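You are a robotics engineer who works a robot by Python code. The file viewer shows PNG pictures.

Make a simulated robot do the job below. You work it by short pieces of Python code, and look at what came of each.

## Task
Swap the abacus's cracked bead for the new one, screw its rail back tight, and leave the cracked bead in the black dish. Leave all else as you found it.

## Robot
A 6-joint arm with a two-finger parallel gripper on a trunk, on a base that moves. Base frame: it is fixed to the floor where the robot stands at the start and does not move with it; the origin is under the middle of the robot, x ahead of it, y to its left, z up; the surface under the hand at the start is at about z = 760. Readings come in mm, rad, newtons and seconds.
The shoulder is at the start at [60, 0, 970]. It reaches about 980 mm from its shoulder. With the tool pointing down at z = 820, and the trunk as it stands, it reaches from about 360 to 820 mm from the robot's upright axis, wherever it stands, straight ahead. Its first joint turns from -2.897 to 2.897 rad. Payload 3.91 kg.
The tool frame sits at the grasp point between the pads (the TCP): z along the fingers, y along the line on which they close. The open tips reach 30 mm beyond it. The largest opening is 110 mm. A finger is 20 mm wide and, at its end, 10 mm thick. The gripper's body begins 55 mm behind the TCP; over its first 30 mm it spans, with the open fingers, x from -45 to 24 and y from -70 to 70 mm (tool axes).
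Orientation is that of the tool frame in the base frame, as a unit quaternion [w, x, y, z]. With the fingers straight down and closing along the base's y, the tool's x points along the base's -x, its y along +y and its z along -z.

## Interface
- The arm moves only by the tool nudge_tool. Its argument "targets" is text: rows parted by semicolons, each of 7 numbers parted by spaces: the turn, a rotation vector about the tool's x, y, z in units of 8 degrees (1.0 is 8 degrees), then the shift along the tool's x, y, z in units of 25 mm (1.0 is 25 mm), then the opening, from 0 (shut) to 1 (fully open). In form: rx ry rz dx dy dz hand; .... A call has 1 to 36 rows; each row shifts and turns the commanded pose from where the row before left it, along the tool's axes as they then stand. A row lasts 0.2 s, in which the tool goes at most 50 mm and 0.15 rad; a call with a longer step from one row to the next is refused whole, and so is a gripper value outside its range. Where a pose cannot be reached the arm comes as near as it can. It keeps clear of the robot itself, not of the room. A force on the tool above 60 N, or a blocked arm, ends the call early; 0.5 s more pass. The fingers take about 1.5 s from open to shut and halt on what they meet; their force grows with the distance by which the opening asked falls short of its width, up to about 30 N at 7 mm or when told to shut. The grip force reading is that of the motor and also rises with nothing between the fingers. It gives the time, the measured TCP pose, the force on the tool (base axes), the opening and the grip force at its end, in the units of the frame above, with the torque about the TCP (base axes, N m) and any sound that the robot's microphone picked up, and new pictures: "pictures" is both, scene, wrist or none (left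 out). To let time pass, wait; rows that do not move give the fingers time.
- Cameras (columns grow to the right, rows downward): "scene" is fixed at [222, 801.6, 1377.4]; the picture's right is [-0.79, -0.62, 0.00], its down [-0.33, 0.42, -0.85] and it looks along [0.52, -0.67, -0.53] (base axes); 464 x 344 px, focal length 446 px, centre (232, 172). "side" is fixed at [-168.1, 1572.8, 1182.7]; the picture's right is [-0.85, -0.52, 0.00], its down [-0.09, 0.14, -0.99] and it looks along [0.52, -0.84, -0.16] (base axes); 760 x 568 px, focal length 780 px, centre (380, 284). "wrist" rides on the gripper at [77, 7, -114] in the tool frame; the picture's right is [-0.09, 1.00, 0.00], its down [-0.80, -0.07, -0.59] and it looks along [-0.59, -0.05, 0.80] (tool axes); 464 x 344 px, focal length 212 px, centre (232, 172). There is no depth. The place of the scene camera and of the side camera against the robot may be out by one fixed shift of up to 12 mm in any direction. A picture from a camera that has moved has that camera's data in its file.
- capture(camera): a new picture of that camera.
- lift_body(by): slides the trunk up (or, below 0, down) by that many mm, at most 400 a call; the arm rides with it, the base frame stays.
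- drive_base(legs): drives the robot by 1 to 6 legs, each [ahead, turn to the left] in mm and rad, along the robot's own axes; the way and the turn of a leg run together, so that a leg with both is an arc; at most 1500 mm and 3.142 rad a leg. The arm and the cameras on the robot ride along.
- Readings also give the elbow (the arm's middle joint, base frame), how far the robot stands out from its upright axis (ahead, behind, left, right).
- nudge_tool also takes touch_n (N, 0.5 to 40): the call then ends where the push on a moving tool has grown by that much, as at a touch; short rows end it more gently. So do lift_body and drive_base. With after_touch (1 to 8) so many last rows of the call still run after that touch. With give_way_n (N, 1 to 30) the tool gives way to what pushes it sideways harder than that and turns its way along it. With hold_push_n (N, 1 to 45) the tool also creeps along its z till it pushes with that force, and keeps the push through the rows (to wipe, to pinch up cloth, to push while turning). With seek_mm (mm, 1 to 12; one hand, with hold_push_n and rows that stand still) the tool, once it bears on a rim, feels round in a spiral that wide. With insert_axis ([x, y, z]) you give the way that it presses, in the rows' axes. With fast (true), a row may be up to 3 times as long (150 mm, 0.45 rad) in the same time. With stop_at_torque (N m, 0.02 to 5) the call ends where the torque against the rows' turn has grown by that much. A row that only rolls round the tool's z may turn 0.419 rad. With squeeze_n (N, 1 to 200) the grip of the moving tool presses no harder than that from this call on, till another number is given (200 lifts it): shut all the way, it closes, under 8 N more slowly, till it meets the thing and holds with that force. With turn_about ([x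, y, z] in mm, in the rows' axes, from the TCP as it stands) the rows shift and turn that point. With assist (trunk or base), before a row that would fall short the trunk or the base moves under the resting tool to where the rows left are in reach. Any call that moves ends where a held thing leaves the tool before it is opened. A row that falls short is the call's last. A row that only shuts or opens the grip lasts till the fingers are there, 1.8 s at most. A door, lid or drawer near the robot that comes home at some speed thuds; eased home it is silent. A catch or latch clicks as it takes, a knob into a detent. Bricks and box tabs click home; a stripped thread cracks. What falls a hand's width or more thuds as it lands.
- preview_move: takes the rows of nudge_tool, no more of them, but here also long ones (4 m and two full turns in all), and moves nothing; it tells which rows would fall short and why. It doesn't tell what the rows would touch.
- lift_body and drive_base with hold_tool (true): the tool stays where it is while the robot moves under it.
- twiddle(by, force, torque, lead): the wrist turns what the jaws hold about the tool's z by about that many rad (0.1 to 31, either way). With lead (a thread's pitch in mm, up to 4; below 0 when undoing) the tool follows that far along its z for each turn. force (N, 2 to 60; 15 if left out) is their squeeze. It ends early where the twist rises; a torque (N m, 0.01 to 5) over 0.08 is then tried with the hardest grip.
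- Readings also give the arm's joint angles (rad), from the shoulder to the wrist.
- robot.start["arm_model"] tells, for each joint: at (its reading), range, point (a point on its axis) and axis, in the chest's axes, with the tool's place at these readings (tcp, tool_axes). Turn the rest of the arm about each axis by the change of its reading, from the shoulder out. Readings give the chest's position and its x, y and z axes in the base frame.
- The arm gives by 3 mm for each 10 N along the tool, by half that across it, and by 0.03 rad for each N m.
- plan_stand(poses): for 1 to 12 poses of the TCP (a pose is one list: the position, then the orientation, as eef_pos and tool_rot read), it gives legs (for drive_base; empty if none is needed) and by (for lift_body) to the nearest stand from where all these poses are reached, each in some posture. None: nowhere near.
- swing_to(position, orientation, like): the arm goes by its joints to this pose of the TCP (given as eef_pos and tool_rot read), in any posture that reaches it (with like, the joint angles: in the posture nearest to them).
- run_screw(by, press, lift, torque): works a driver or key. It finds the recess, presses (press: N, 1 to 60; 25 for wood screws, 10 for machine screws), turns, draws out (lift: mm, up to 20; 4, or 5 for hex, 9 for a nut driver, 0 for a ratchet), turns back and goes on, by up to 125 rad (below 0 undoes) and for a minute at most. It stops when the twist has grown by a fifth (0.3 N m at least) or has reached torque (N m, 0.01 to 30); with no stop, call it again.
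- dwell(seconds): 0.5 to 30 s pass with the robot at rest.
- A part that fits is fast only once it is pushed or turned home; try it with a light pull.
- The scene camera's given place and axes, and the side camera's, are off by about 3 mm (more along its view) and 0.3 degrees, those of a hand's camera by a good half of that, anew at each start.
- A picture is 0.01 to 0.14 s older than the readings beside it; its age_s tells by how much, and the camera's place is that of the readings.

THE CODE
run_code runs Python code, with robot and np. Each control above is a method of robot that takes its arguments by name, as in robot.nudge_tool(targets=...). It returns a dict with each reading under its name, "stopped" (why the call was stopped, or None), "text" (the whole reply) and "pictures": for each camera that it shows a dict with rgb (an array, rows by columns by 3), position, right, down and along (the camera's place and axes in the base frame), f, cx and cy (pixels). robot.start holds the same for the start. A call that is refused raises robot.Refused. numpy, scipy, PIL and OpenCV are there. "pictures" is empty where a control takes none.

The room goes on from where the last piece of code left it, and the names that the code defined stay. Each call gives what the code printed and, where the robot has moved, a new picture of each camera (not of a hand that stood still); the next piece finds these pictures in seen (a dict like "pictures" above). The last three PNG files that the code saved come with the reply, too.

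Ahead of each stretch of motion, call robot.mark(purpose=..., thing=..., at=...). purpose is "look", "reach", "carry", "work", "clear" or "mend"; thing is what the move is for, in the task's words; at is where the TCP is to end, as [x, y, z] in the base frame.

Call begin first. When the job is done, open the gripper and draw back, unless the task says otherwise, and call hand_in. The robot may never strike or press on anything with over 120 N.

Request:
begin()

```text
The code runs in /workdir/runs/start0.
time: 0.0
eef_pos: [429.4, -29.8, 1061.4]
tool_rot: [0.0, 0.0, 1.0, 0.0]
contact_force: [0.5, 0.3, -0.2]
ft_torque: [0.03, 0.0, -0.01]
opening: 109.9
grasp_force: 0.1
joint angles: [0.079, -0.063, 0.0, 2.019, 0.0, 1.185, -0.079]
elbow: [72.3, -2.5, 1370.7]
trunk travel left (down, up): [-395.0, 215.0]
robot x, y, heading: [0.5, 1.8, 0.004]
stands out: [474.0, 260.0, 263.0, 263.0]
chest position: [0.2, 0.4, 970.4]
chest axes: [[1.0, 0.0, -0.0001], [0.0, 1.0, 0.0], [0.0001, 0.0, 1.0]]
at 0 s; pictures: scene, wrist, side
```

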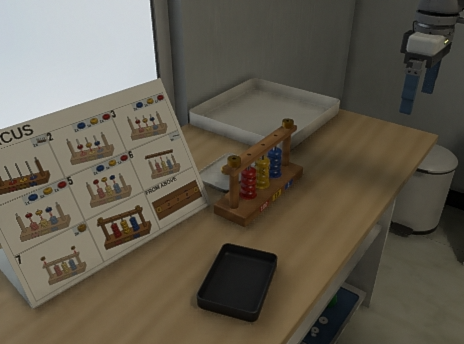

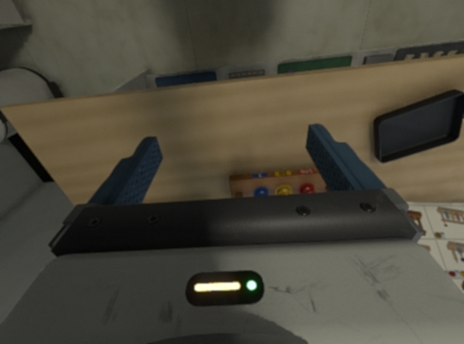

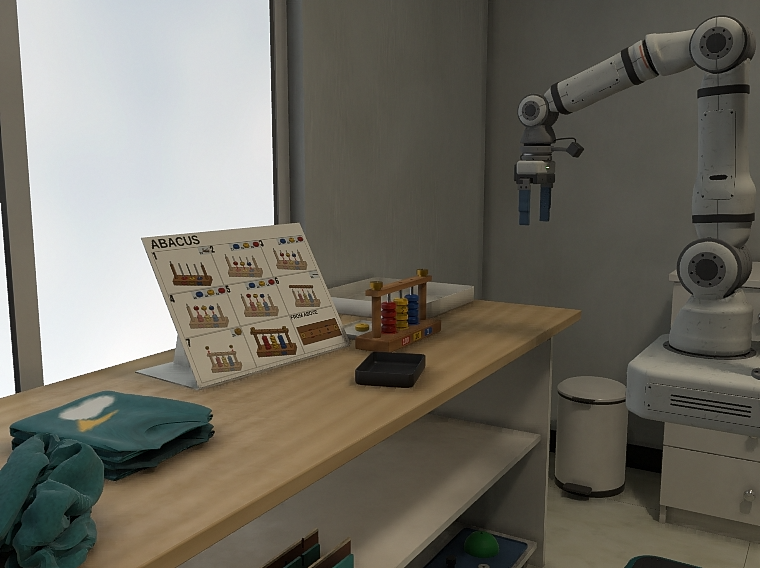

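```python
from PIL import Image
import cv2, json
print({k:v for k,v in robot.start.items() if k not in('pictures',)})
def crop(p, box, s, name):
    im=Image.fromarray(p['rgb'] if isinstance(p,dict) else p).crop(box)
    im=im.resize((int(im.width*s),int(im.height*s)),Image.BICUBIC); im.save(name)
P=robot.start['pictures']
for k,p in P.items(): print(k,{a:b for a,b in p.items() if a!='rgb'})
crop(P['scene'],(180,70,350,240),6,'a.png')
crop(P['side'],(320,250,480,400),7,'b.png')
crop(P['side'],(130,215,360,400),5,'c.png')
```

```text
{'stopped': None, 'text': 'time: 0.0\neef_pos: [429.4, -29.8, 1061.4]\ntool_rot: [0.0, 0.0, 1.0, 0.0]\ncontact_force: [0.5, 0.3, -0.2]\nft_torque: [0.03, 0.0, -0.01]\nopening: 109.9\ngrasp_force: 0.1\njoint angles: [0.079, -0.063, 0.0, 2.019, 0.0, 1.185, -0.079]\nelbow: [72.3, -2.5, 1370.7]\ntrunk travel left (down, up): [-395.0, 215.0]\nrobot x, y, heading: [0.5, 1.8, 0.004]\nstands out: [474.0, 260.0, 263.0, 263.0]\nchest position: [0.2, 0.4, 970.4]\nchest axes: [[1.0, 0.0, -0.0001], [0.0, 1.0, 0.0], [0.0001, 0.0, 1.0]]', 'time': 0.0, 'eef_pos': [429.4, -29.8, 1061.4], 'tool_rot': [0.0, 0.0, 1.0, 0.0], 'contact_force': [0.5, 0.3, -0.2], 'ft_torque': [0.03, 0.0, -0.01], 'opening': 109.9, 'grasp_force': 0.1, 'joint angles': [0.079, -0.063, 0.0, 2.019, 0.0, 1.185, -0.079], 'elbow': [72.3, -2.5, 1370.7], 'trunk travel left (down, up)': [-395.0, 215.0], 'robot x, y, heading': [0.5, 1.8, 0.004], 'stands out': [474.0, 260.0, 263.0, 263.0], 'chest position': [0.2, 0.4, 970.4], 'chest axes': [[1.0, 0.0, -0.0001], [0.0, 1.0, 0.0], [0.0001, 0.0, 1.0]], 'arm_model': {'at': [0.07854, -0.06301, 0.0, 2.01935, 0.0, 1.18525, -0.07854], 'range': [[-2.86234, 2.86234], [-1.46608, 2.05949], [0.0, 0.0], [0.03491, 2.56563], [-2.86234, 2.86234], [-2.00713, 2.00713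], [-3.00197, 3.00197]], 'point': [[60.0, 0.0, -159.8], [60.0, 0.0, 0.2], [52.4, 0.6, 119.9], [72.4, -1.0, 401.7], [196.0, -10.7, 392.3], [428.4, -29.0, 297.7], [428.4, -29.0, 227.7]], 'axis': [[0.0001, 0.0, -1.0], [0.0784, 0.9969, 0.0], [0.0, 0.0, 0.0], [0.0784, 0.9969, 0.0], [0.9238, -0.0727, -0.376], [0.0784, 0.9969, 0.0], [0.0001, 0.0, -1.0]], 'slides': [False, False, False, False, False, False, False], 'tcp': [428.4, -29.0, 92.7], 'tool_axes': [[-1.0, -0.0001, -0.0001], [-0.0001, 1.0, 0.0], [0.0001, 0.0, -1.0]]}}
scene {'position': array([ 222. ,  801.6, 1377.4]), 'right': array([-0.7871, -0.6168,  0.    ]), 'down': array([-0.328 ,  0.4185, -0.8469]), 'along': array([ 0.5224, -0.6666, -0.5317]), 'f': 446.4, 'cx': 232.0, 'cy': 172.0, 'age_s': 0.05}
wrist {'position': array([ 352.7,  -21.8, 1176.2]), 'right': array([ 0.0879,  0.9961, -0.0013]), 'down': array([ 0.8013, -0.0701,  0.5942]), 'along': array([ 0.5917, -0.0533, -0.8043]), 'f': 212.0, 'cx': 232.0, 'cy': 172.0, 'age_s': 0.043}
side {'position': array([-168.1, 1572.8, 1182.7]), 'right': array([-0.8512, -0.5249,  0.    ]), 'down': array([-0.0852,  0.1381, -0.9867]), 'along': array([ 0.5179, -0.8399, -0.1623]), 'f': 780.3, 'cx': 380.0, 'cy': 284.0, 'age_s': 0.057}
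at 0 s; pictures: a.png, b.png, c.png
```

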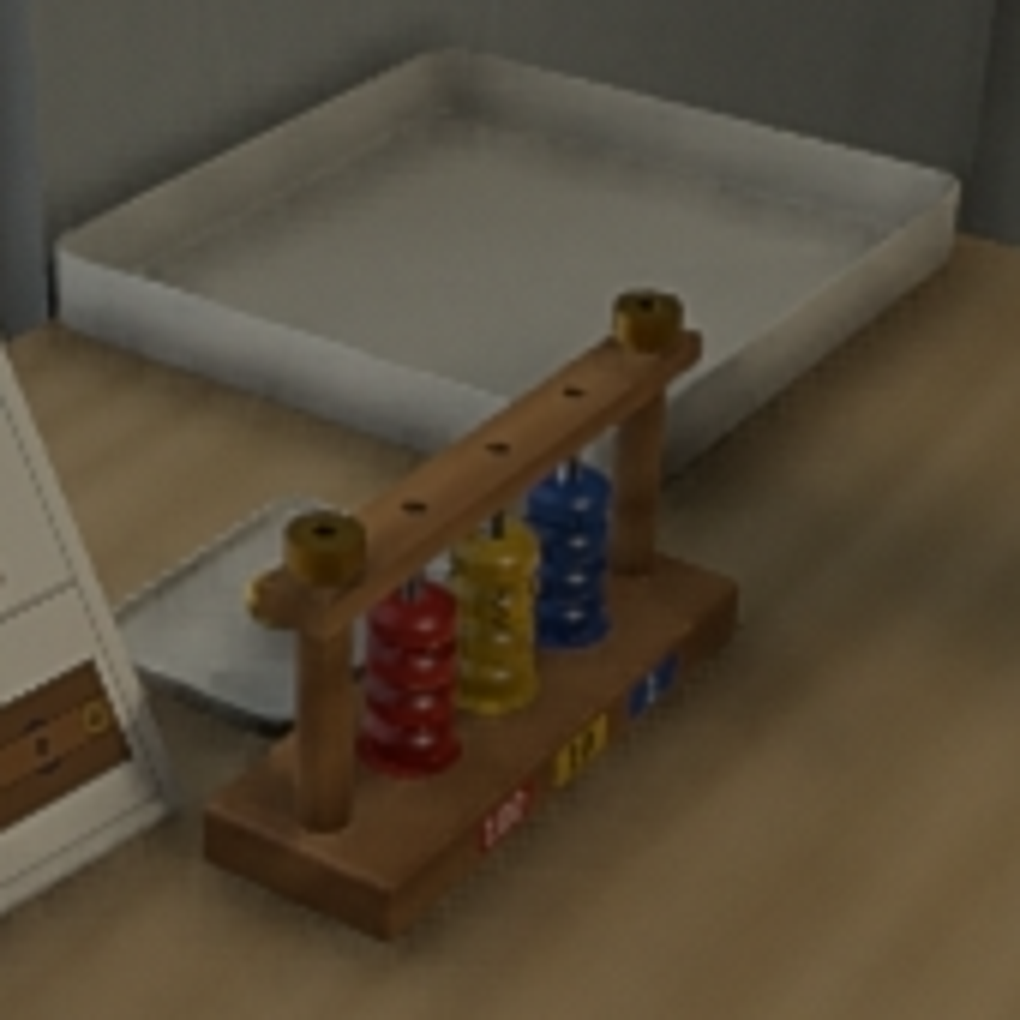

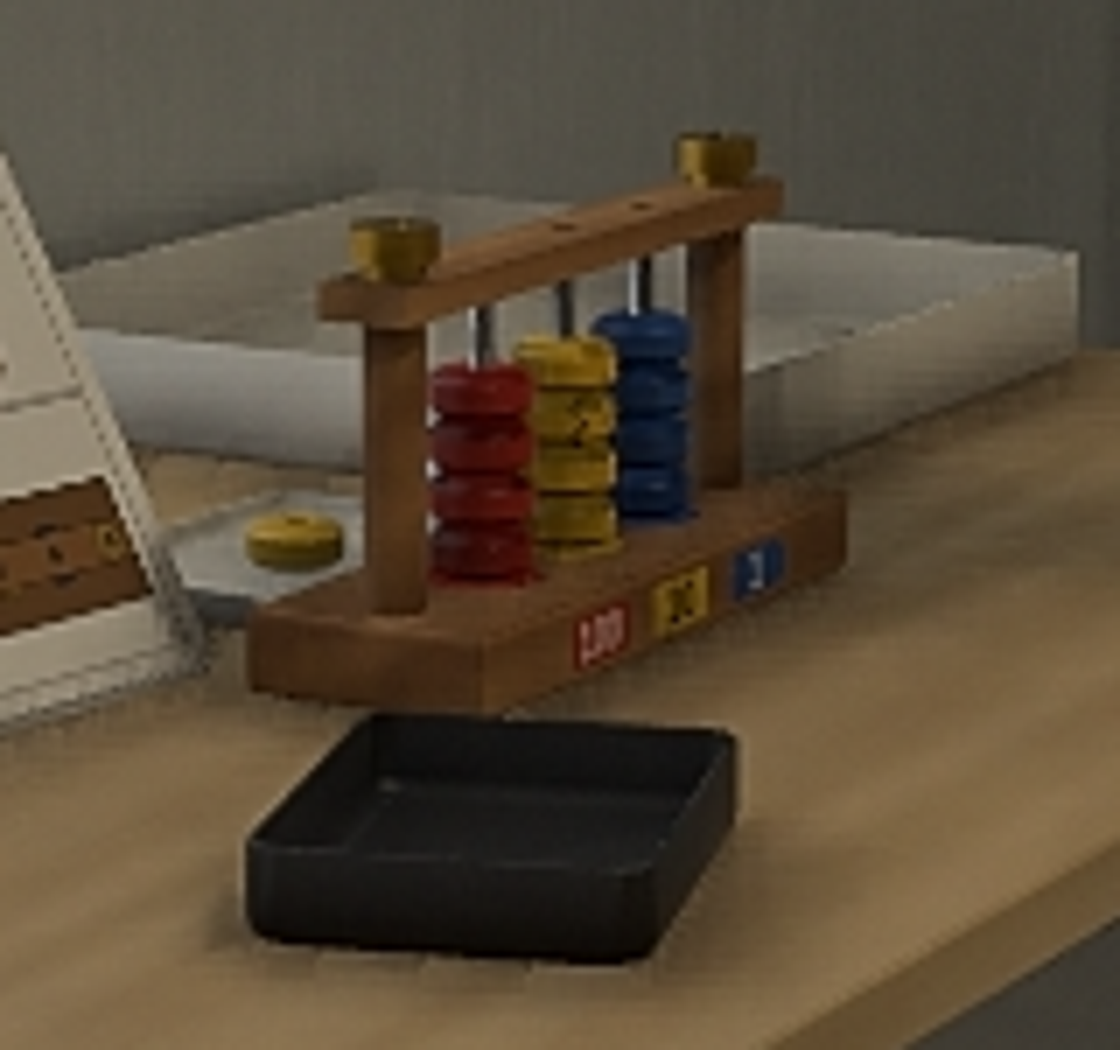

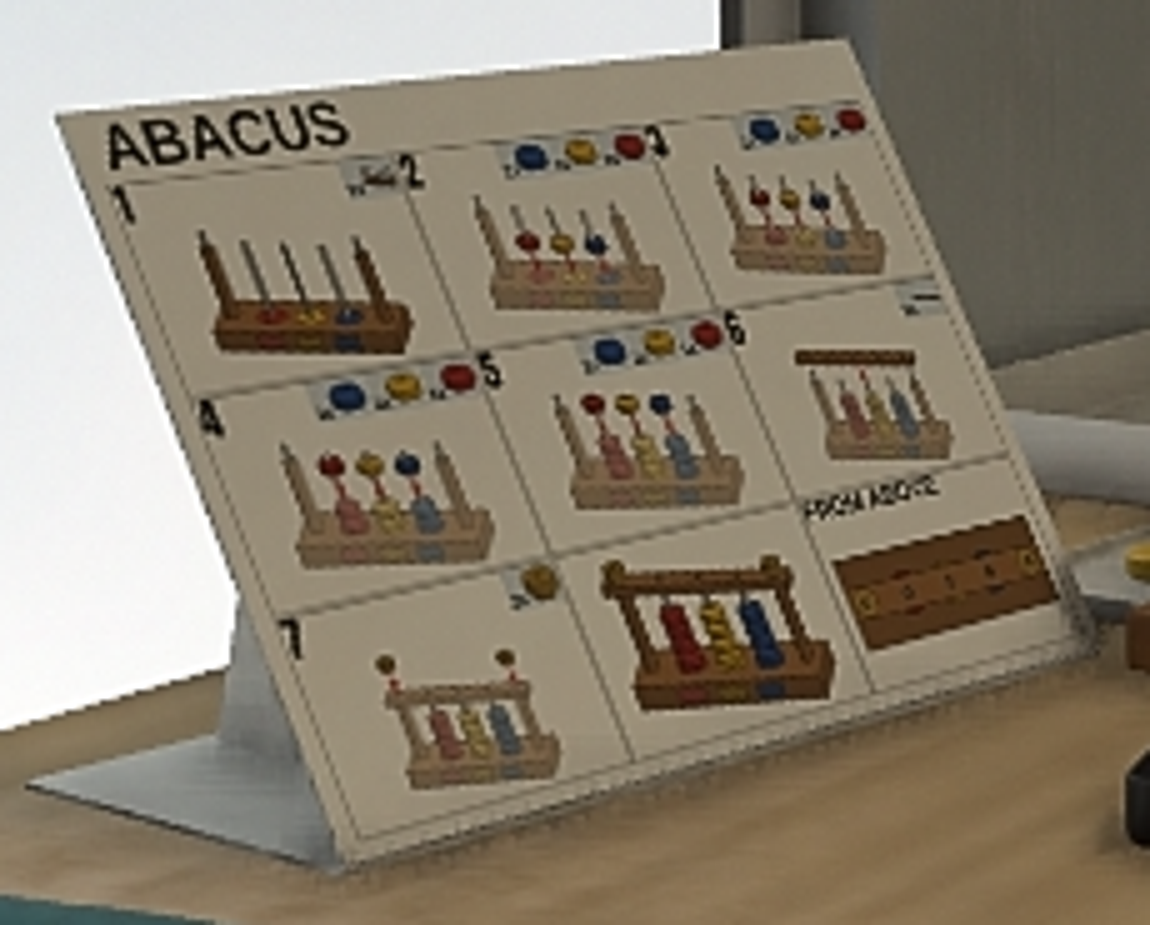

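```python
def avg(cam,n=12):
    acc=None
    for i in range(n):
        r=robot.capture(camera=cam); p=r['pictures'][cam]
        acc=p['rgb'].astype(float) if acc is None else acc+p['rgb']
    q=dict(p); q['f32']=acc/n; q['rgb']=np.clip(acc/n+0.5,0,255).astype(np.uint8); return q
S0={c:avg(c) for c in('scene','side','wrist')}
print(robot.capture(camera='scene')['text'])
def crop(p, box, s, name, g=1.0, grid=None):
    a=p['f32'] if isinstance(p,dict) and 'f32' in p else (p['rgb'] if isinstance(p,dict) else p)
    a=np.asarray(a,float)[box[1]:box[3],box[0]:box[2]]
    a=cv2.resize(a,None,fx=s,fy=s,interpolation=cv2.INTER_CUBIC)
    a=255*(np.clip(a,0,255)/255)**g
    a=np.ascontiguousarray(np.clip(a,0,255).astype(np.uint8))
    if name: Image.fromarray(a).save(name)
    return a
crop(S0['scene'],(195,105,315,235),9,'a.png',0.7)
crop(S0['side'],(335,258,455,362),10,'b.png',0.7)
crop(S0['wrist'],(0,0,464,344),2.5,'c.png',0.8)
```

```text
taken
at 0 s; pictures: a.png, b.png, c.png
```

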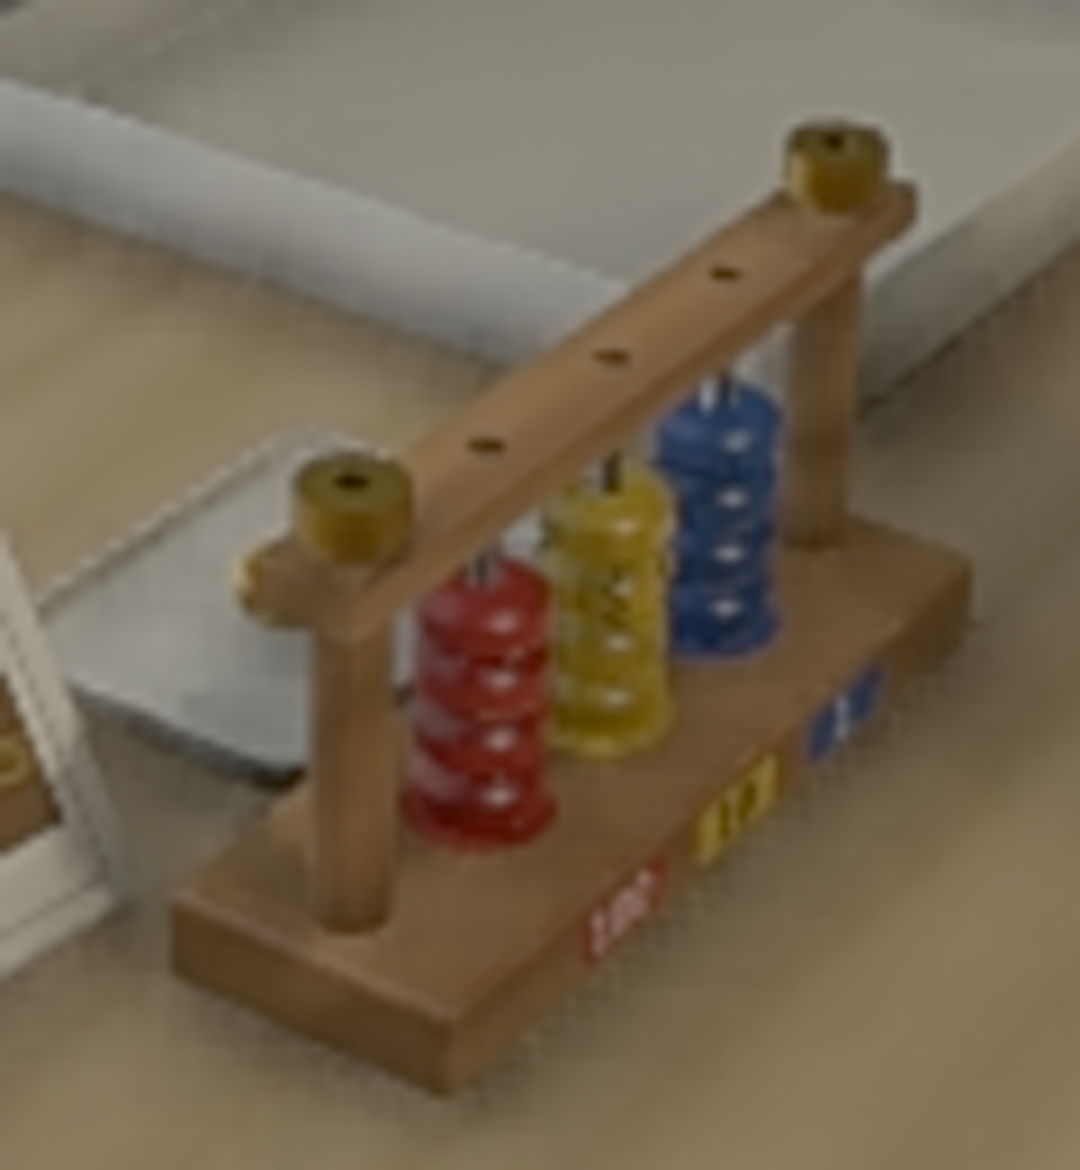

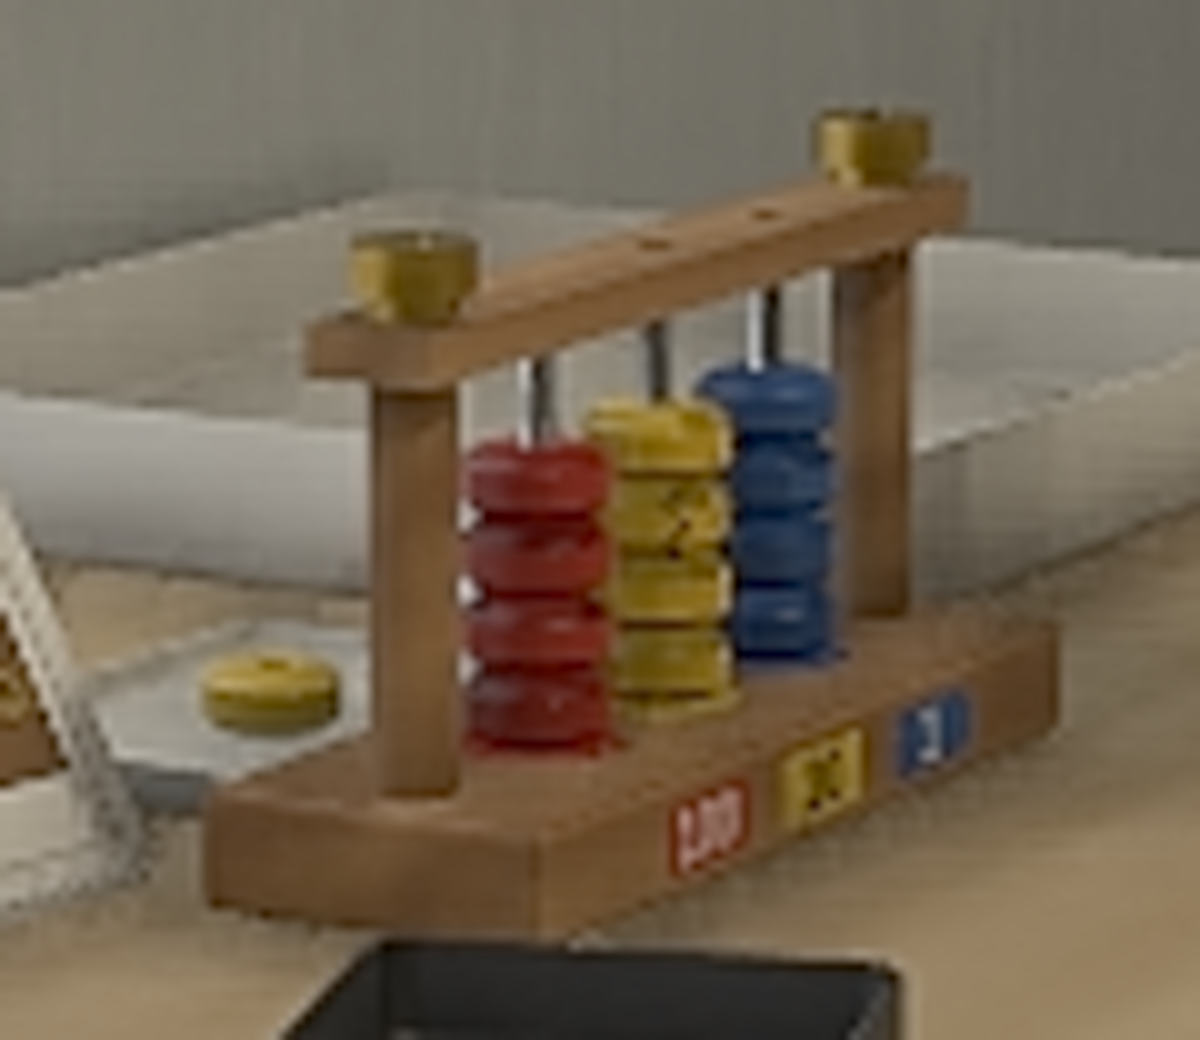

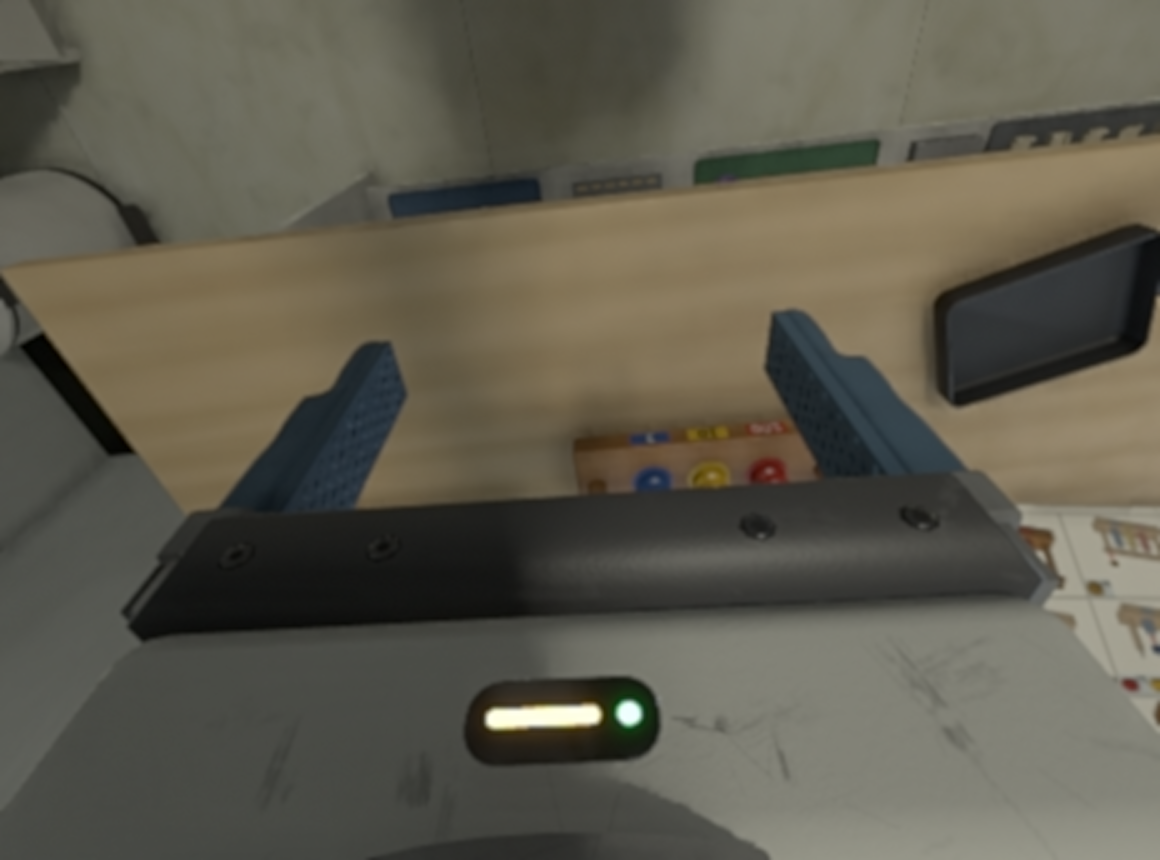

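```python
def ray(p,u,v):
    d=np.array(p['along'])+np.array(p['right'])*(u-p['cx'])/p['f']+np.array(p['down'])*(v-p['cy'])/p['f']
    return np.array(p['position'],float),d/np.linalg.norm(d)
def proj(p,X):
    d=np.asarray(X,float)-p['position']; z=d@p['along']
    return np.stack([p['cx']+p['f']*(d@p['right'])/z,p['cy']+p['f']*(d@p['down'])/z],-1)
def tri(obs):
    A=np.zeros((3,3));b=np.zeros(3)
    for p,u,v in obs:
        o,d=ray(p,u,v);M=np.eye(3)-np.outer(d,d);A+=M;b+=M@o
    X=np.linalg.solve(A,b)
    return X.round(1),[ (proj(p,X)-[u,v]).round(1).tolist() for p,u,v in obs]
def onz(p,u,v,z):
    o,d=ray(p,u,v);return (o+d*(z-o[2])/d[2]).round(1)
sc=lambda x,y:(S0['scene'],195+x/9,105+y/9)
sd=lambda x,y:(S0['side'],335+x/10,258+y/10)
wr=lambda x,y:(S0['wrist'],x/2.5,y/2.5)
pts={'nutL top':[sc(351,482),sd(414,238)],'nutR top':[sc(836,142),sd(873,116)],
'holeY':[sc(611,356),sd(652,244)],'holeB':[sc(725,273),sd(766,214)],
'base FL top':[sc(452,1020),sd(540,838)],'base FL bot':[sc(450,1097),sd(540,945)],
'base BL top':[sc(172,900),sd(206,800)],'base FR top':[sc(972,565),sd(1060,622)],
'base FR top3':[sc(972,565),sd(1060,622),wr(574,450)],
'lab10':[sc(738,812),sd(822,780)],'lab10w':[sc(738,812),sd(822,780),wr(708,433)],
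'lab1':[sc(845,712),sd(932,735)],'lab1w':[sc(845,712),sd(932,735),wr(650,438)],
'lab100':[sc(625,912),sd(710,828)],'lab100w':[sc(625,912),sd(710,828),wr(766,428)],
}
for k,o in pts.items(): print(k,*tri(o))
for k,(x,y) in {'lab10':(708,433),'lab1':(650,438),'lab100':(766,428)}.items(): print(k,onz(*wr(x,y),771))
print('new bead',onz(*sd(271,692),771),onz(*sd(271,692),775))
print('table edge',onz(*wr(5,268),760),onz(*wr(1150,142),760))
print('dish', [onz(*wr(*a),785) for a in[(937,298),(1140,226),(952,405),(1145,348)]])
crop(S0['scene'],(180,230,300,335),8,'a.png',0.6)
crop(S0['scene'],(384,0,464,130),8,'b.png',0.6)
crop(S0['side'],(495,80,615,240),7,'c.png',0.6)
```

```text
nutL top [699.8 182.8 918.3] [[0.7, 0.2], [-0.7, -0.2]]
nutR top [710.4 -39.9 915.9] [[0.7, 0.1], [-0.7, -0.1]]
holeY [705.8  71.  900.9] [[0.5, 0.1], [-0.5, -0.1]]
holeB [708.6  14.7 899.9] [[0.7, 0.1], [-0.7, -0.1]]
base FL top [657.6 199.3 795.9] [[0.4, 0.1], [-0.4, -0.1]]
base FL bot [657.8 199.1 772.6] [[0.4, 0.1], [-0.4, -0.1]]
base BL top [740.3 202.1 794.5] [[0.5, 0.1], [-0.5, -0.1]]
base FR top [665.2 -52.7 795.8] [[0.6, 0.1], [-0.6, -0.0]]
base FR top3 [663.6 -54.2 793.6] [[1.4, 0.8], [0.3, 0.9], [0.5, 2.3]]
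lab10 [661.3  70.4 782.2] [[0.5, 0.1], [-0.5, -0.0]]
lab10w [659.9  70.8 781.7] [[0.8, 0.6], [-0.1, 0.3], [0.2, 1.1]]
lab1 [665.   11.7 780.8] [[0.6, 0.1], [-0.6, -0.0]]
lab1w [661.3  16.5 782.2] [[0.9, 1.0], [-0.2, -0.0], [0.1, 1.2]]
lab100 [659.6 124.1 782.4] [[0.5, 0.1], [-0.5, -0.0]]
lab100w [658.6 124.  781.6] [[0.8, 0.5], [-0.1, 0.3], [0.2, 1.0]]
lab10 [665.   72.7 771. ]
lab1 [666.2  17.5 771. ]
lab100 [663.8 127.1 771. ]
new bead [842.9  16.1 771. ] [833.1  31.3 775. ]
table edge [ 459.  -492.1  760. ] [445.2 367.7 760. ]
dish [array([537.9, 238.9, 785. ]), array([495. , 366.3, 785. ]), array([641.7, 283. , 785. ]), array([597.4, 422.5, 785. ])]
at 0 s; pictures: a.png, b.png, c.png
```

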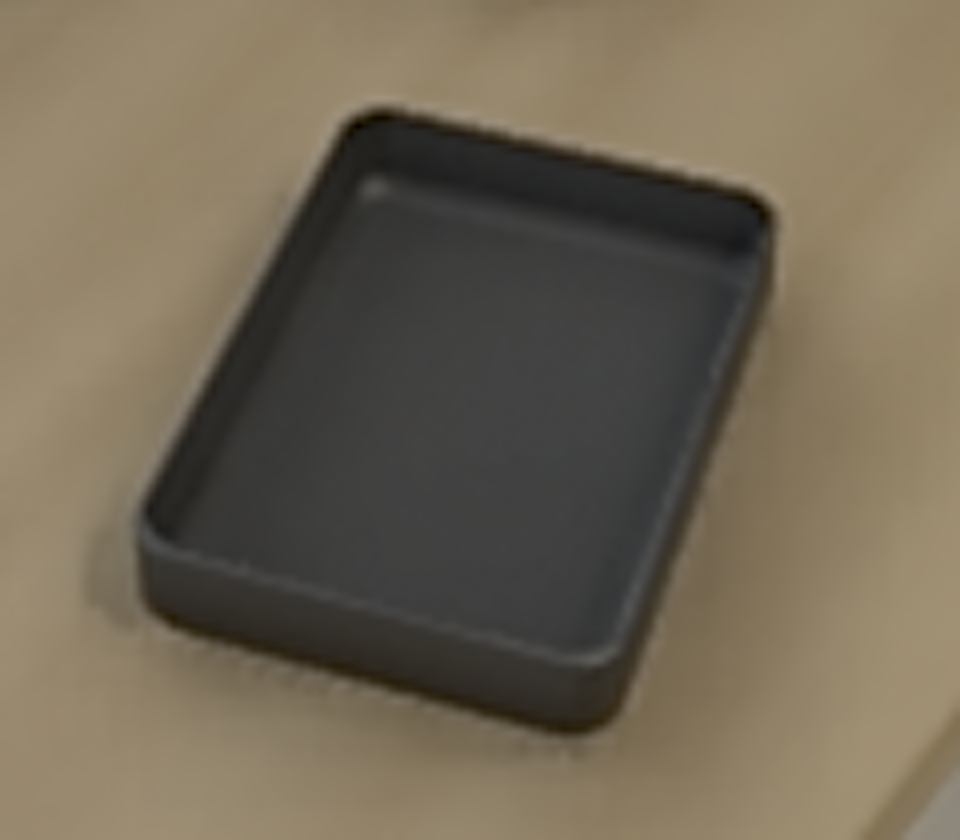

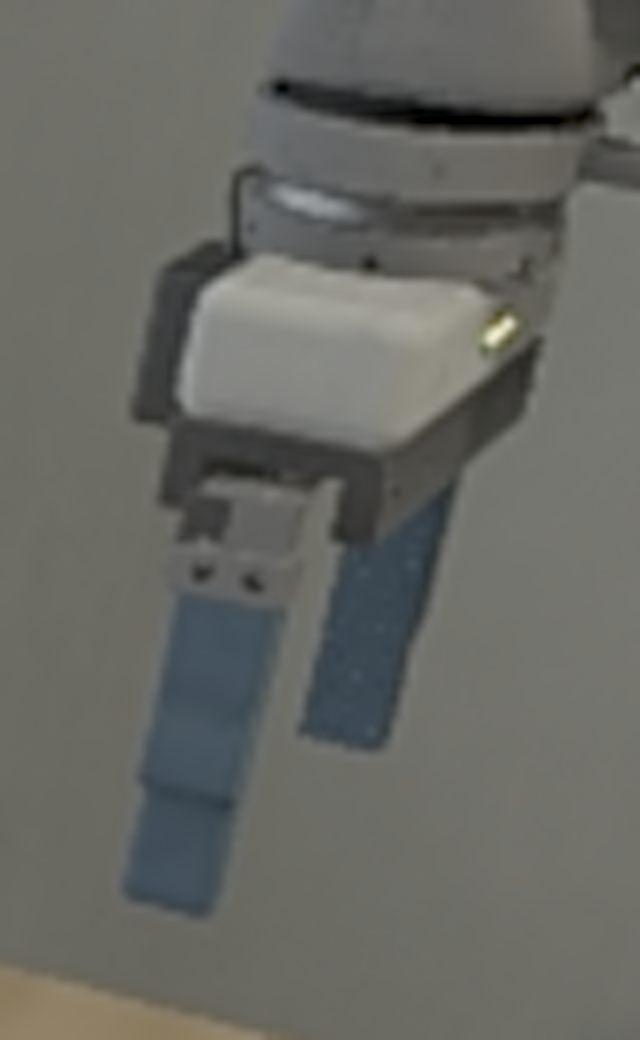

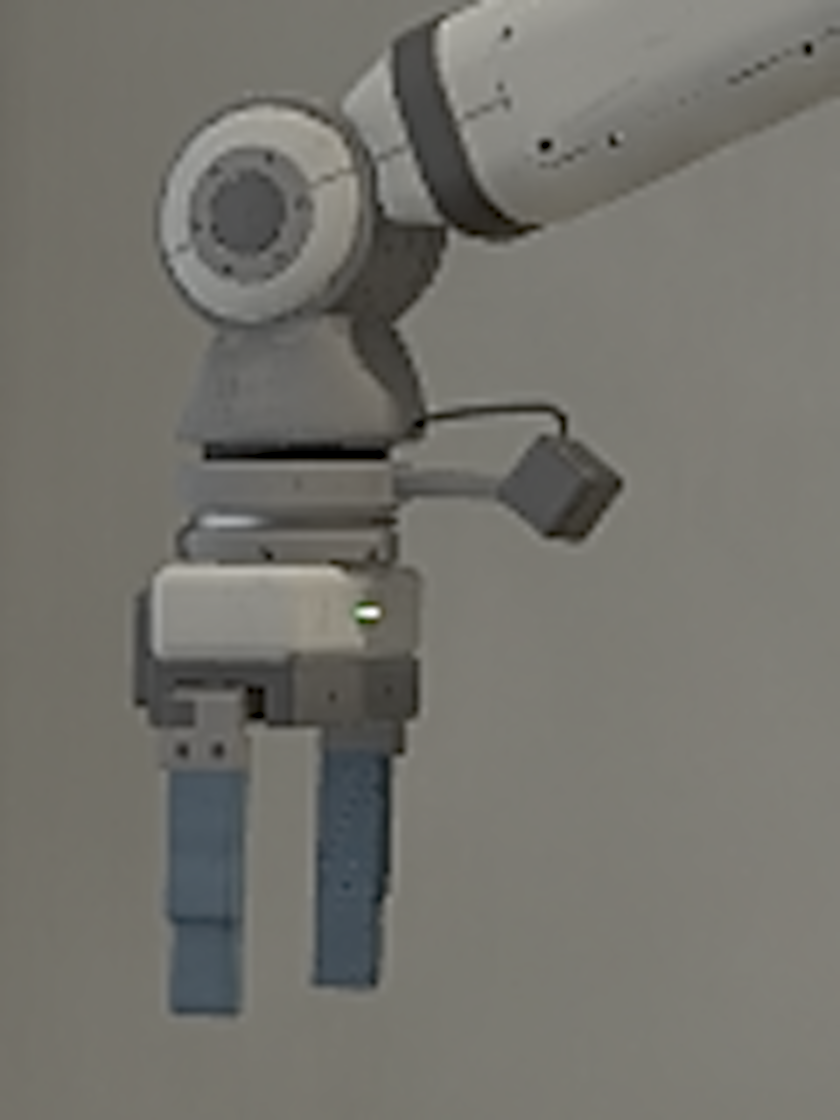

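```python
sc2=lambda x,y:(S0['scene'],384+x/8,y/8)
sd2=lambda x,y:(S0['side'],495+x/7,80+y/7)
F={(439.4,35.2,1031.4):[sc2(122,897),sd2(169,1013)],(419.4,35.2,1031.4):[sc2(207,918),sd2(234,1015)],
(439.4,-84.8,1031.4):[sc2(299,736),sd2(312,985)],(419.4,-84.8,1031.4):[sc2(376,753),sd2(373,988)]}
for X,o in F.items():
    print(X,*tri(o),[(np.array(a[1:])-proj(a[0],X)).round(1) for a in o])
for X in [(439.4,25.2,1031.4),(419.4,25.2,1031.4),(419.4,35.2,1031.4),(439.4,-84.8,1031.4),(419.4,-84.8,1031.4),(419.4,-94.8,1031.4)]:
    print(X,proj(S0['wrist'],X)*2.5)
from scipy.spatial.transform import Rotation as Ro, Slerp
def Rdown(yaw):  # yaw (deg) about base z from the start orientation
    return Ro.from_euler('z',yaw,degrees=True)*Ro.from_quat([0,1,0,0])
def q_of(R):
    q=R.as_quat(); return [float(q[3]),float(q[0]),float(q[1]),float(q[2])]
def R_of(q): return Ro.from_quat([q[1],q[2],q[3],q[0]])
for pose in [([700,183,930],0),([710,-40,930],0),([700,183,990],90),([840,20,795],0),([840,20,795],90),([840,20,795],-90),([840,20,960],90),([800,20,960],90)]:
    print(pose,robot.plan_stand(poses=[list(pose[0])+q_of(Rdown(pose[1]))])['text'])
```

```text
(439.4, 35.2, 1031.4) [ 440.8   31.3 1039.9] [[0.3, -0.0], [-0.2, 0.1]] [array([ 0.7, -5.2]), array([ 0.4, -4.3])]
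(419.4, 35.2, 1031.4) [ 421.4   30.1 1040. ] [[0.6, -0.1], [-0.4, 0.2]] [array([ 0.3, -5.5]), array([ 0.6, -4.5])]
(439.4, -84.8, 1031.4) [ 441.4  -91.2 1039.6] [[0.3, -0.1], [-0.2, 0.1]] [array([ 0.6, -5. ]), array([ 0.5, -4.1])]
(419.4, -84.8, 1031.4) [ 422.8  -94.  1039.1] [[0.6, -0.2], [-0.5, 0.2]] [array([ 0. , -5.3]), array([ 0.5, -4.1])]
(439.4, 25.2, 1031.4) [755.19105498 366.29994337]
(419.4, 25.2, 1031.4) [762.63103481 306.02507966]
(419.4, 35.2, 1031.4) [797.7977536  303.16285211]
(439.4, -84.8, 1031.4) [409.82257693 392.36515603]
(419.4, -84.8, 1031.4) [391.33003882 336.24535547]
(419.4, -94.8, 1031.4) [358.9262647  338.88270631]
([700, 183, 930], 0) legs: [[75.0, 0.0]]
by: 0.0
([710, -40, 930], 0) legs: [[75.0, 0.0]]
by: 0.0
([700, 183, 990], 90) legs: [[0.0, 0.785], [106.1, 0.0], [0.0, -0.785]]
by: 0.0
([840, 20, 795], 0) legs: [[225.0, 0.0]]
by: 0.0
([840, 20, 795], 90) legs: [[225.0, 0.0]]
by: 0.0
([840, 20, 795], -90) legs: [[225.0, 0.0]]
by: 0.0
([840, 20, 960], 90) legs: [[225.0, 0.0]]
by: 0.0
([800, 20, 960], 90) legs: [[150.0, 0.0]]
by: 0.0
at 0 s; pictures: scene, wrist, side
```

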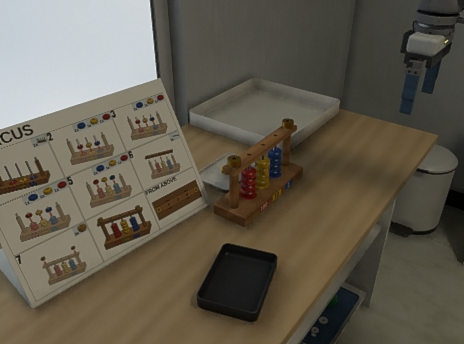

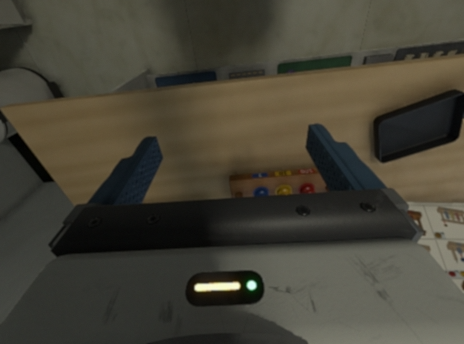

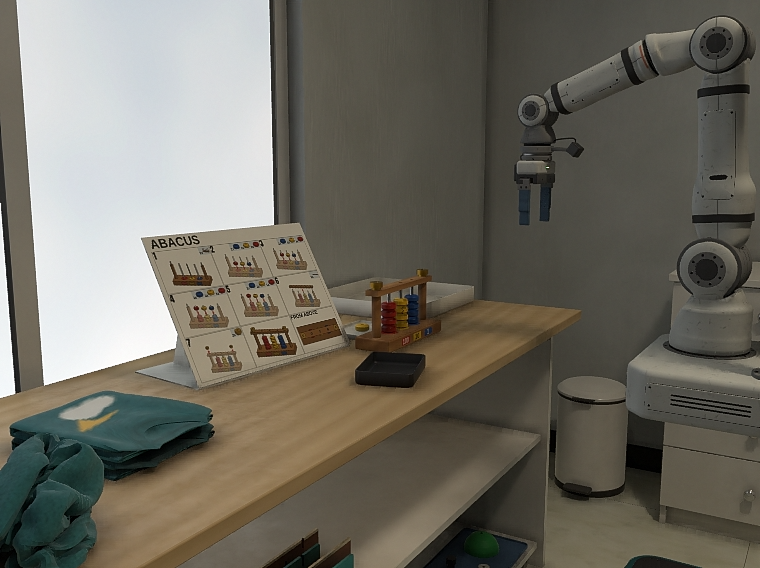

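```python
LOG=[]
def note(r,name=''):
    global cur
    cur=r; LOG.append((name,r))
    print(name,'|',r['text'].replace('\n','; ').split('joint angles')[0],'| J',r.get('joint angles'),'| stopped',r['stopped'])
    t=r['text'].split('chest axes')[-1].split('\n',1)
    if len(t)>1: print('   ',t[1])
    return r
cur=robot.start
robot.mark(purpose='reach',thing="the rail's right nut",at=[709,-35,923])
r=note(robot.drive_base(legs=[[130,0]]),'drive')
print(r['text'])
V={}
def snap(name,cams=('wrist',),n=10):
    d={c:avg(c,n) for c in cams}; d['pos']=np.array(cur['eef_pos']); d['R']=R_of(cur['tool_rot']); d['open']=cur['opening']; V[name]=d
    if 'wrist' in d:
        w=d['wrist']; print('cam in tool',d['R'].inv().apply(w['position']-d['pos']).round(2), 'cam',w['position'])
    return d
d=snap('v1',('wrist','scene','side'))
crop(d['wrist'],(0,0,464,344),2.5,'a.png',0.8)
crop(d['wrist'],(200,110,400,220),6,'b.png',0.8)
```

```text
drive | time: 1.6; eef_pos: [556.8, -28.9, 1062.4]; tool_rot: [0.0, 0.0, 1.0, 0.0]; contact_force: [0.2, 0.1, -0.9]; ft_torque: [-0.02, 0.01, -0.01]; opening: 109.9; grasp_force: 0.1;  | J [0.079, -0.063, 0.0, 2.019, 0.0, 1.185, -0.079] | stopped None
time: 1.6
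eef_pos: [556.8, -28.9, 1062.4]
tool_rot: [0.0, 0.0, 1.0, 0.0]
contact_force: [0.2, 0.1, -0.9]
ft_torque: [-0.02, 0.01, -0.01]
opening: 109.9
grasp_force: 0.1
joint angles: [0.079, -0.063, 0.0, 2.019, 0.0, 1.185, -0.079]
elbow: [201.5, 0.5, 1367.6]
trunk travel left (down, up): [-395.0, 215.0]
robot x, y, heading: [125.7, -2.0, 0.002]
stands out: [474.0, 260.0, 263.0, 263.0]
chest position: [128.0, -0.7, 970.2]
chest axes: [[1.0, -0.0001, -0.0004], [0.0001, 1.0, 0.0], [0.0004, 0.0, 1.0]]
cam in tool [  74.4    6.2 -113. ] cam [ 482.4  -22.7 1175.4]
at 2 s; pictures: scene, wrist, side, a.png, b.png
```

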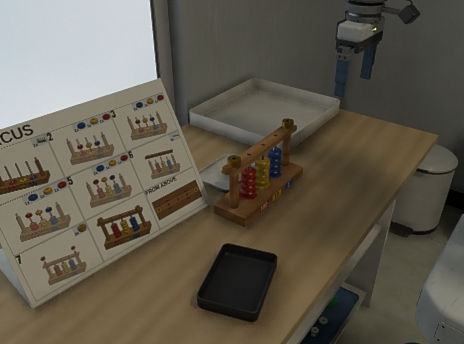

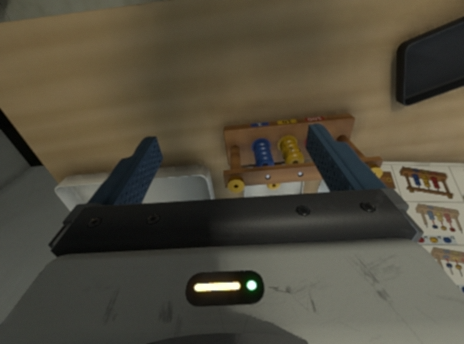

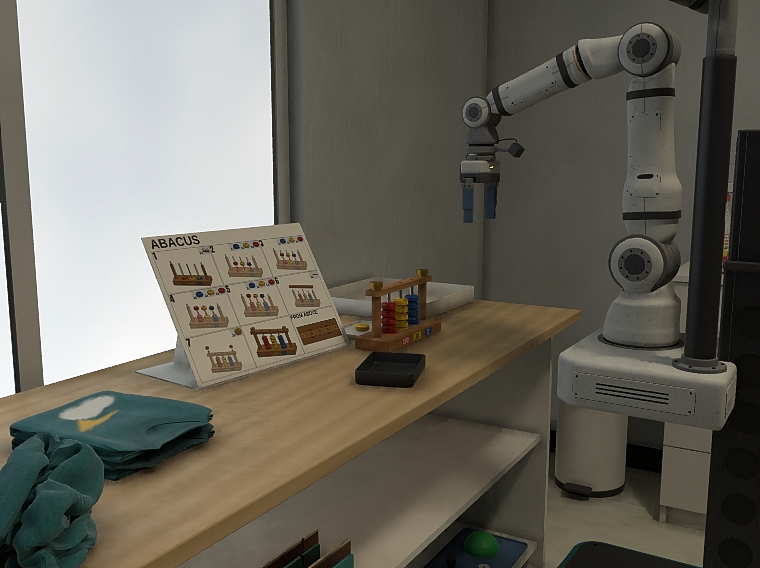

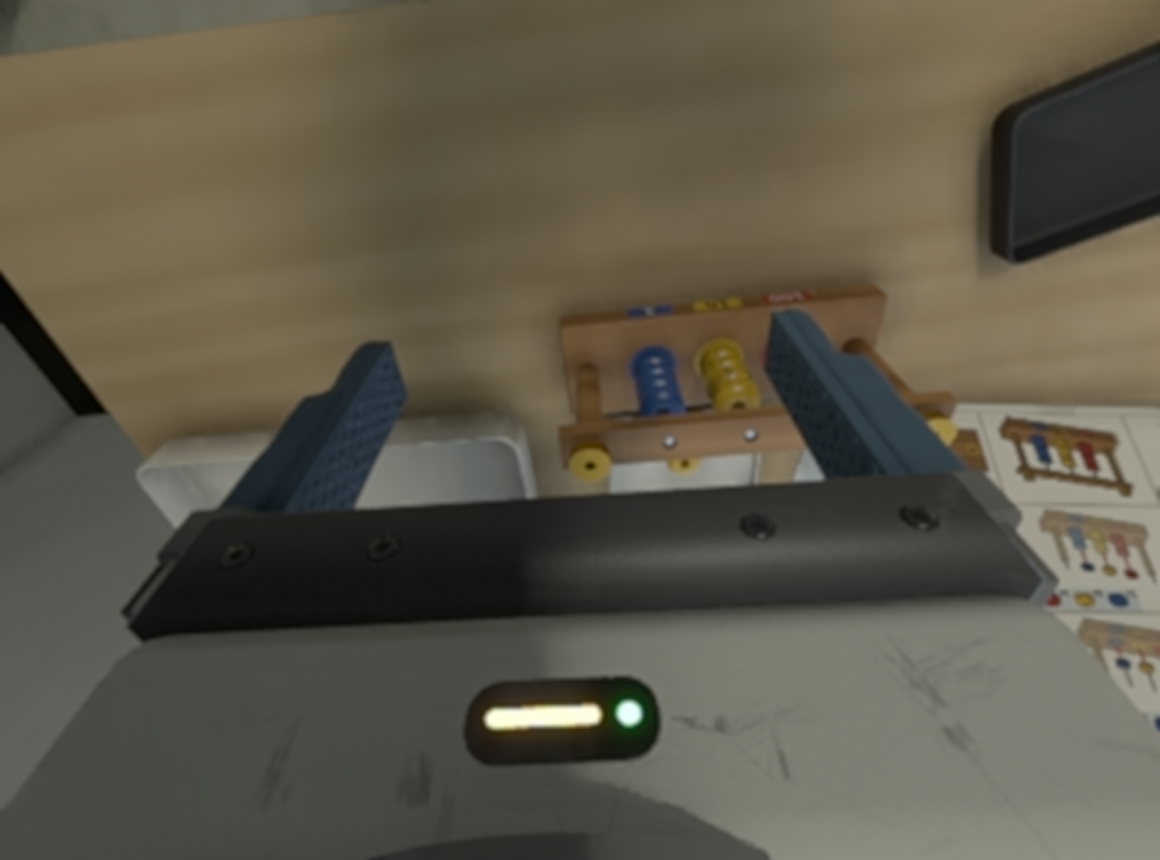

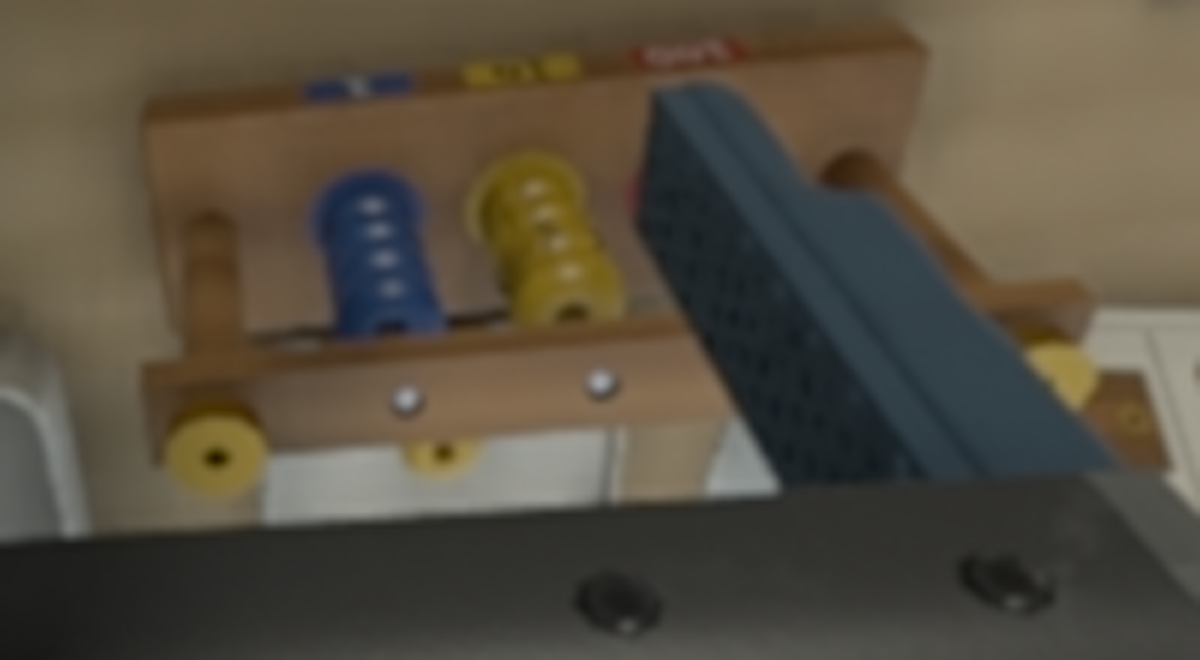

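```python
w=V['v1']['wrist']; print({k:w[k] for k in('position','right','down','along')})
w1=lambda x,y:(w,200+x/6,110+y/6)
for z in (904,907,910): print('nutR',onz(*w1(216,457),z))
for z in (888,891): print('holes',onz(*w1(407,399),z),onz(*w1(601,384),z))
for z in (775,780): print('new',onz(*w1(443,452),z))
for z in (782,785): print('base',onz(*w1(146,122),z),onz(*w1(928,50),z))
print(tri([w1(216,457),sc(836,142),sd(873,116)]))
print(tri([w1(146,122),wr(574,450)]))
AM=robot.start['arm_model']
def fk(q):
    R=np.eye(3);t=np.zeros(3)
    for i in range(7):
        ax=np.array(AM['axis'][i]);n=np.linalg.norm(ax)
        if n<.5: continue
        Ri=Ro.from_rotvec(ax/n*(q[i]-AM['at'][i])).as_matrix();pt=np.array(AM['point'][i])
        t=t+R@(pt-Ri@pt);R=R@Ri
    return R@np.array(AM['tcp'])+t, Ro.from_matrix(R@np.array(AM['tool_axes']).T)
print(fk(cur['joint angles'])[0])
print(robot.capture(camera='wrist').keys())
```

```text
{'position': array([ 482.4,  -22.7, 1175.4]), 'right': array([ 8.91e-02,  9.96e-01, -5.00e-04]), 'down': array([ 0.8008, -0.0713,  0.5946]), 'along': array([ 0.5922, -0.0534, -0.804 ])}
nutR [712.3 -36.7 904. ]
nutR [709.8 -36.5 907. ]
nutR [707.2 -36.4 910. ]
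holes [709.1  18.5 888. ] [708.6  73.1 888. ]
holes [706.7  18.1 891. ] [706.2  72.1 891. ]
new [827.2  49.7 775. ]
new [822.8  48.8 780. ]
base [666.8 -54.9 782. ] [664.1 200.2 782. ]
base [665.4 -54.7 785. ] [662.7 198.5 785. ]
(array([706.6, -35.7, 916.3]), [[0.4, 2.2], [1.2, 1.0], [-0.1, 0.1]])
(array([668.3, -55.6, 778.8]), [[-0.2, 0.0], [0.2, -0.0]])
[428.54642613 -29.1821204   92.82132973]
dict_keys(['stopped', 'text', 'taken', 'pictures'])
at 2 s; pictures: none, as the robot has not moved
```

```python
CMD={'p':np.array([558.0,-29.4,1062.4]),'R':Rdown(0),'g':1.0}
def rows_from(poses,p0=None,R0=None):
    p=CMD['p'] if p0 is None else p0;R=CMD['R'] if R0 is None else R0;out=[]
    for (p1,R1,g) in poses:
        rv=(R.inv()*R1).as_rotvec()/np.radians(8); d=R.inv().apply(np.asarray(p1)-p)/25
        out.append(' '.join('%.5f'%x for x in [*rv,*d,min(1,max(0,g))])); p=np.asarray(p1,float);R=R1
    return '; '.join(out)
def path(wps,R1=None,g1=None,step=32,blend=25,rspan=(0,1),gspan=(0,1),nmin=2):
    pts=[CMD['p']]+[np.array(w,float) for w in wps]
    dense=[pts[0]]
    for i in range(1,len(pts)-1):
        a,b,c=pts[i-1],pts[i],pts[i+1]
        la,lc=np.linalg.norm(a-b),np.linalg.norm(c-b)
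        ra=min(blend,la*(0.5 if i>1 else 0.9)); rc=min(blend,lc*(0.5 if i<len(pts)-2 else 0.9))
        A=b+(a-b)/la*ra;C=b+(c-b)/lc*rc
        for t in np.linspace(0,1,12): dense.append((1-t)**2*A+2*t*(1-t)*b+t*t*C)
    dense.append(pts[-1]);dense=np.array(dense)
    s=np.r_[0,np.cumsum(np.linalg.norm(np.diff(dense,axis=0),axis=1)+1e-9)];L=s[-1]
    R0=CMD['R'];R1=R0 if R1 is None else R1;rv=(R0.inv()*R1).as_rotvec();g0=CMD['g'];g1=g0 if g1 is None else g1
    for n in range(nmin,37):
        t=np.arange(0,n+1)/n;u=0.45*t+0.55*(3*t*t-2*t**3)
        ur=np.clip((u-rspan[0])/(rspan[1]-rspan[0]),0,1)
        if np.diff(u).max()*L<=step and np.diff(ur).max()*np.linalg.norm(rv)<=0.145:break
    ug=np.clip((u-gspan[0])/(gspan[1]-gspan[0]),0,1)
    return [(np.array([np.interp(u[i]*L,s,dense[:,k]) for k in range(3)]),R0*Ro.from_rotvec(rv*ur[i]),g0+(g1-g0)*ug[i]) for i in range(1,n+1)]
CH=np.array([129.3,-0.4,970.0])
def run(poses,name='',**kw):
    r=robot.nudge_tool(targets=rows_from(poses),**kw)
    CMD['p'],CMD['R'],CMD['g']=np.array(poses[-1][0],float),poses[-1][1],poses[-1][2]
    note(r,name); print('    cmd',CMD['p'].round(2),'fk',(fk(r['joint angles'])[0]+CH).round(2),'chest',r['chest position'],'trunk',r['trunk travel left (down, up)'])
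    return r
r=run(path([[708,-36,1000],[708,-36,965]],g1=50/110,blend=40),'hover nutR')
d=snap('v2',('wrist','scene','side'))
crop(d['wrist'],(130,60,400,220),4,'a.png',0.8)
```

```text
hover nutR | time: 3.7; eef_pos: [706.2, -37.0, 965.9]; tool_rot: [0.0, 0.0, 1.0, 0.002]; contact_force: [0.3, -0.6, 0.5]; ft_torque: [-0.01, -0.03, 0.0]; opening: 50.3; grasp_force: 0.0;  | J [0.072, 0.379, 0.0, 1.73, 0.005, 1.035, -0.073] | stopped None
    cmd [708. -36. 965.] fk [707.64 -36.9  965.7 ] chest [127.7, -0.7, 970.2] trunk [-395.0, 215.0]
cam in tool [  76.7     8.76 -113.97] cam [ 629.5  -28.7 1079.9]
at 4 s; pictures: scene, wrist, side, a.png
```

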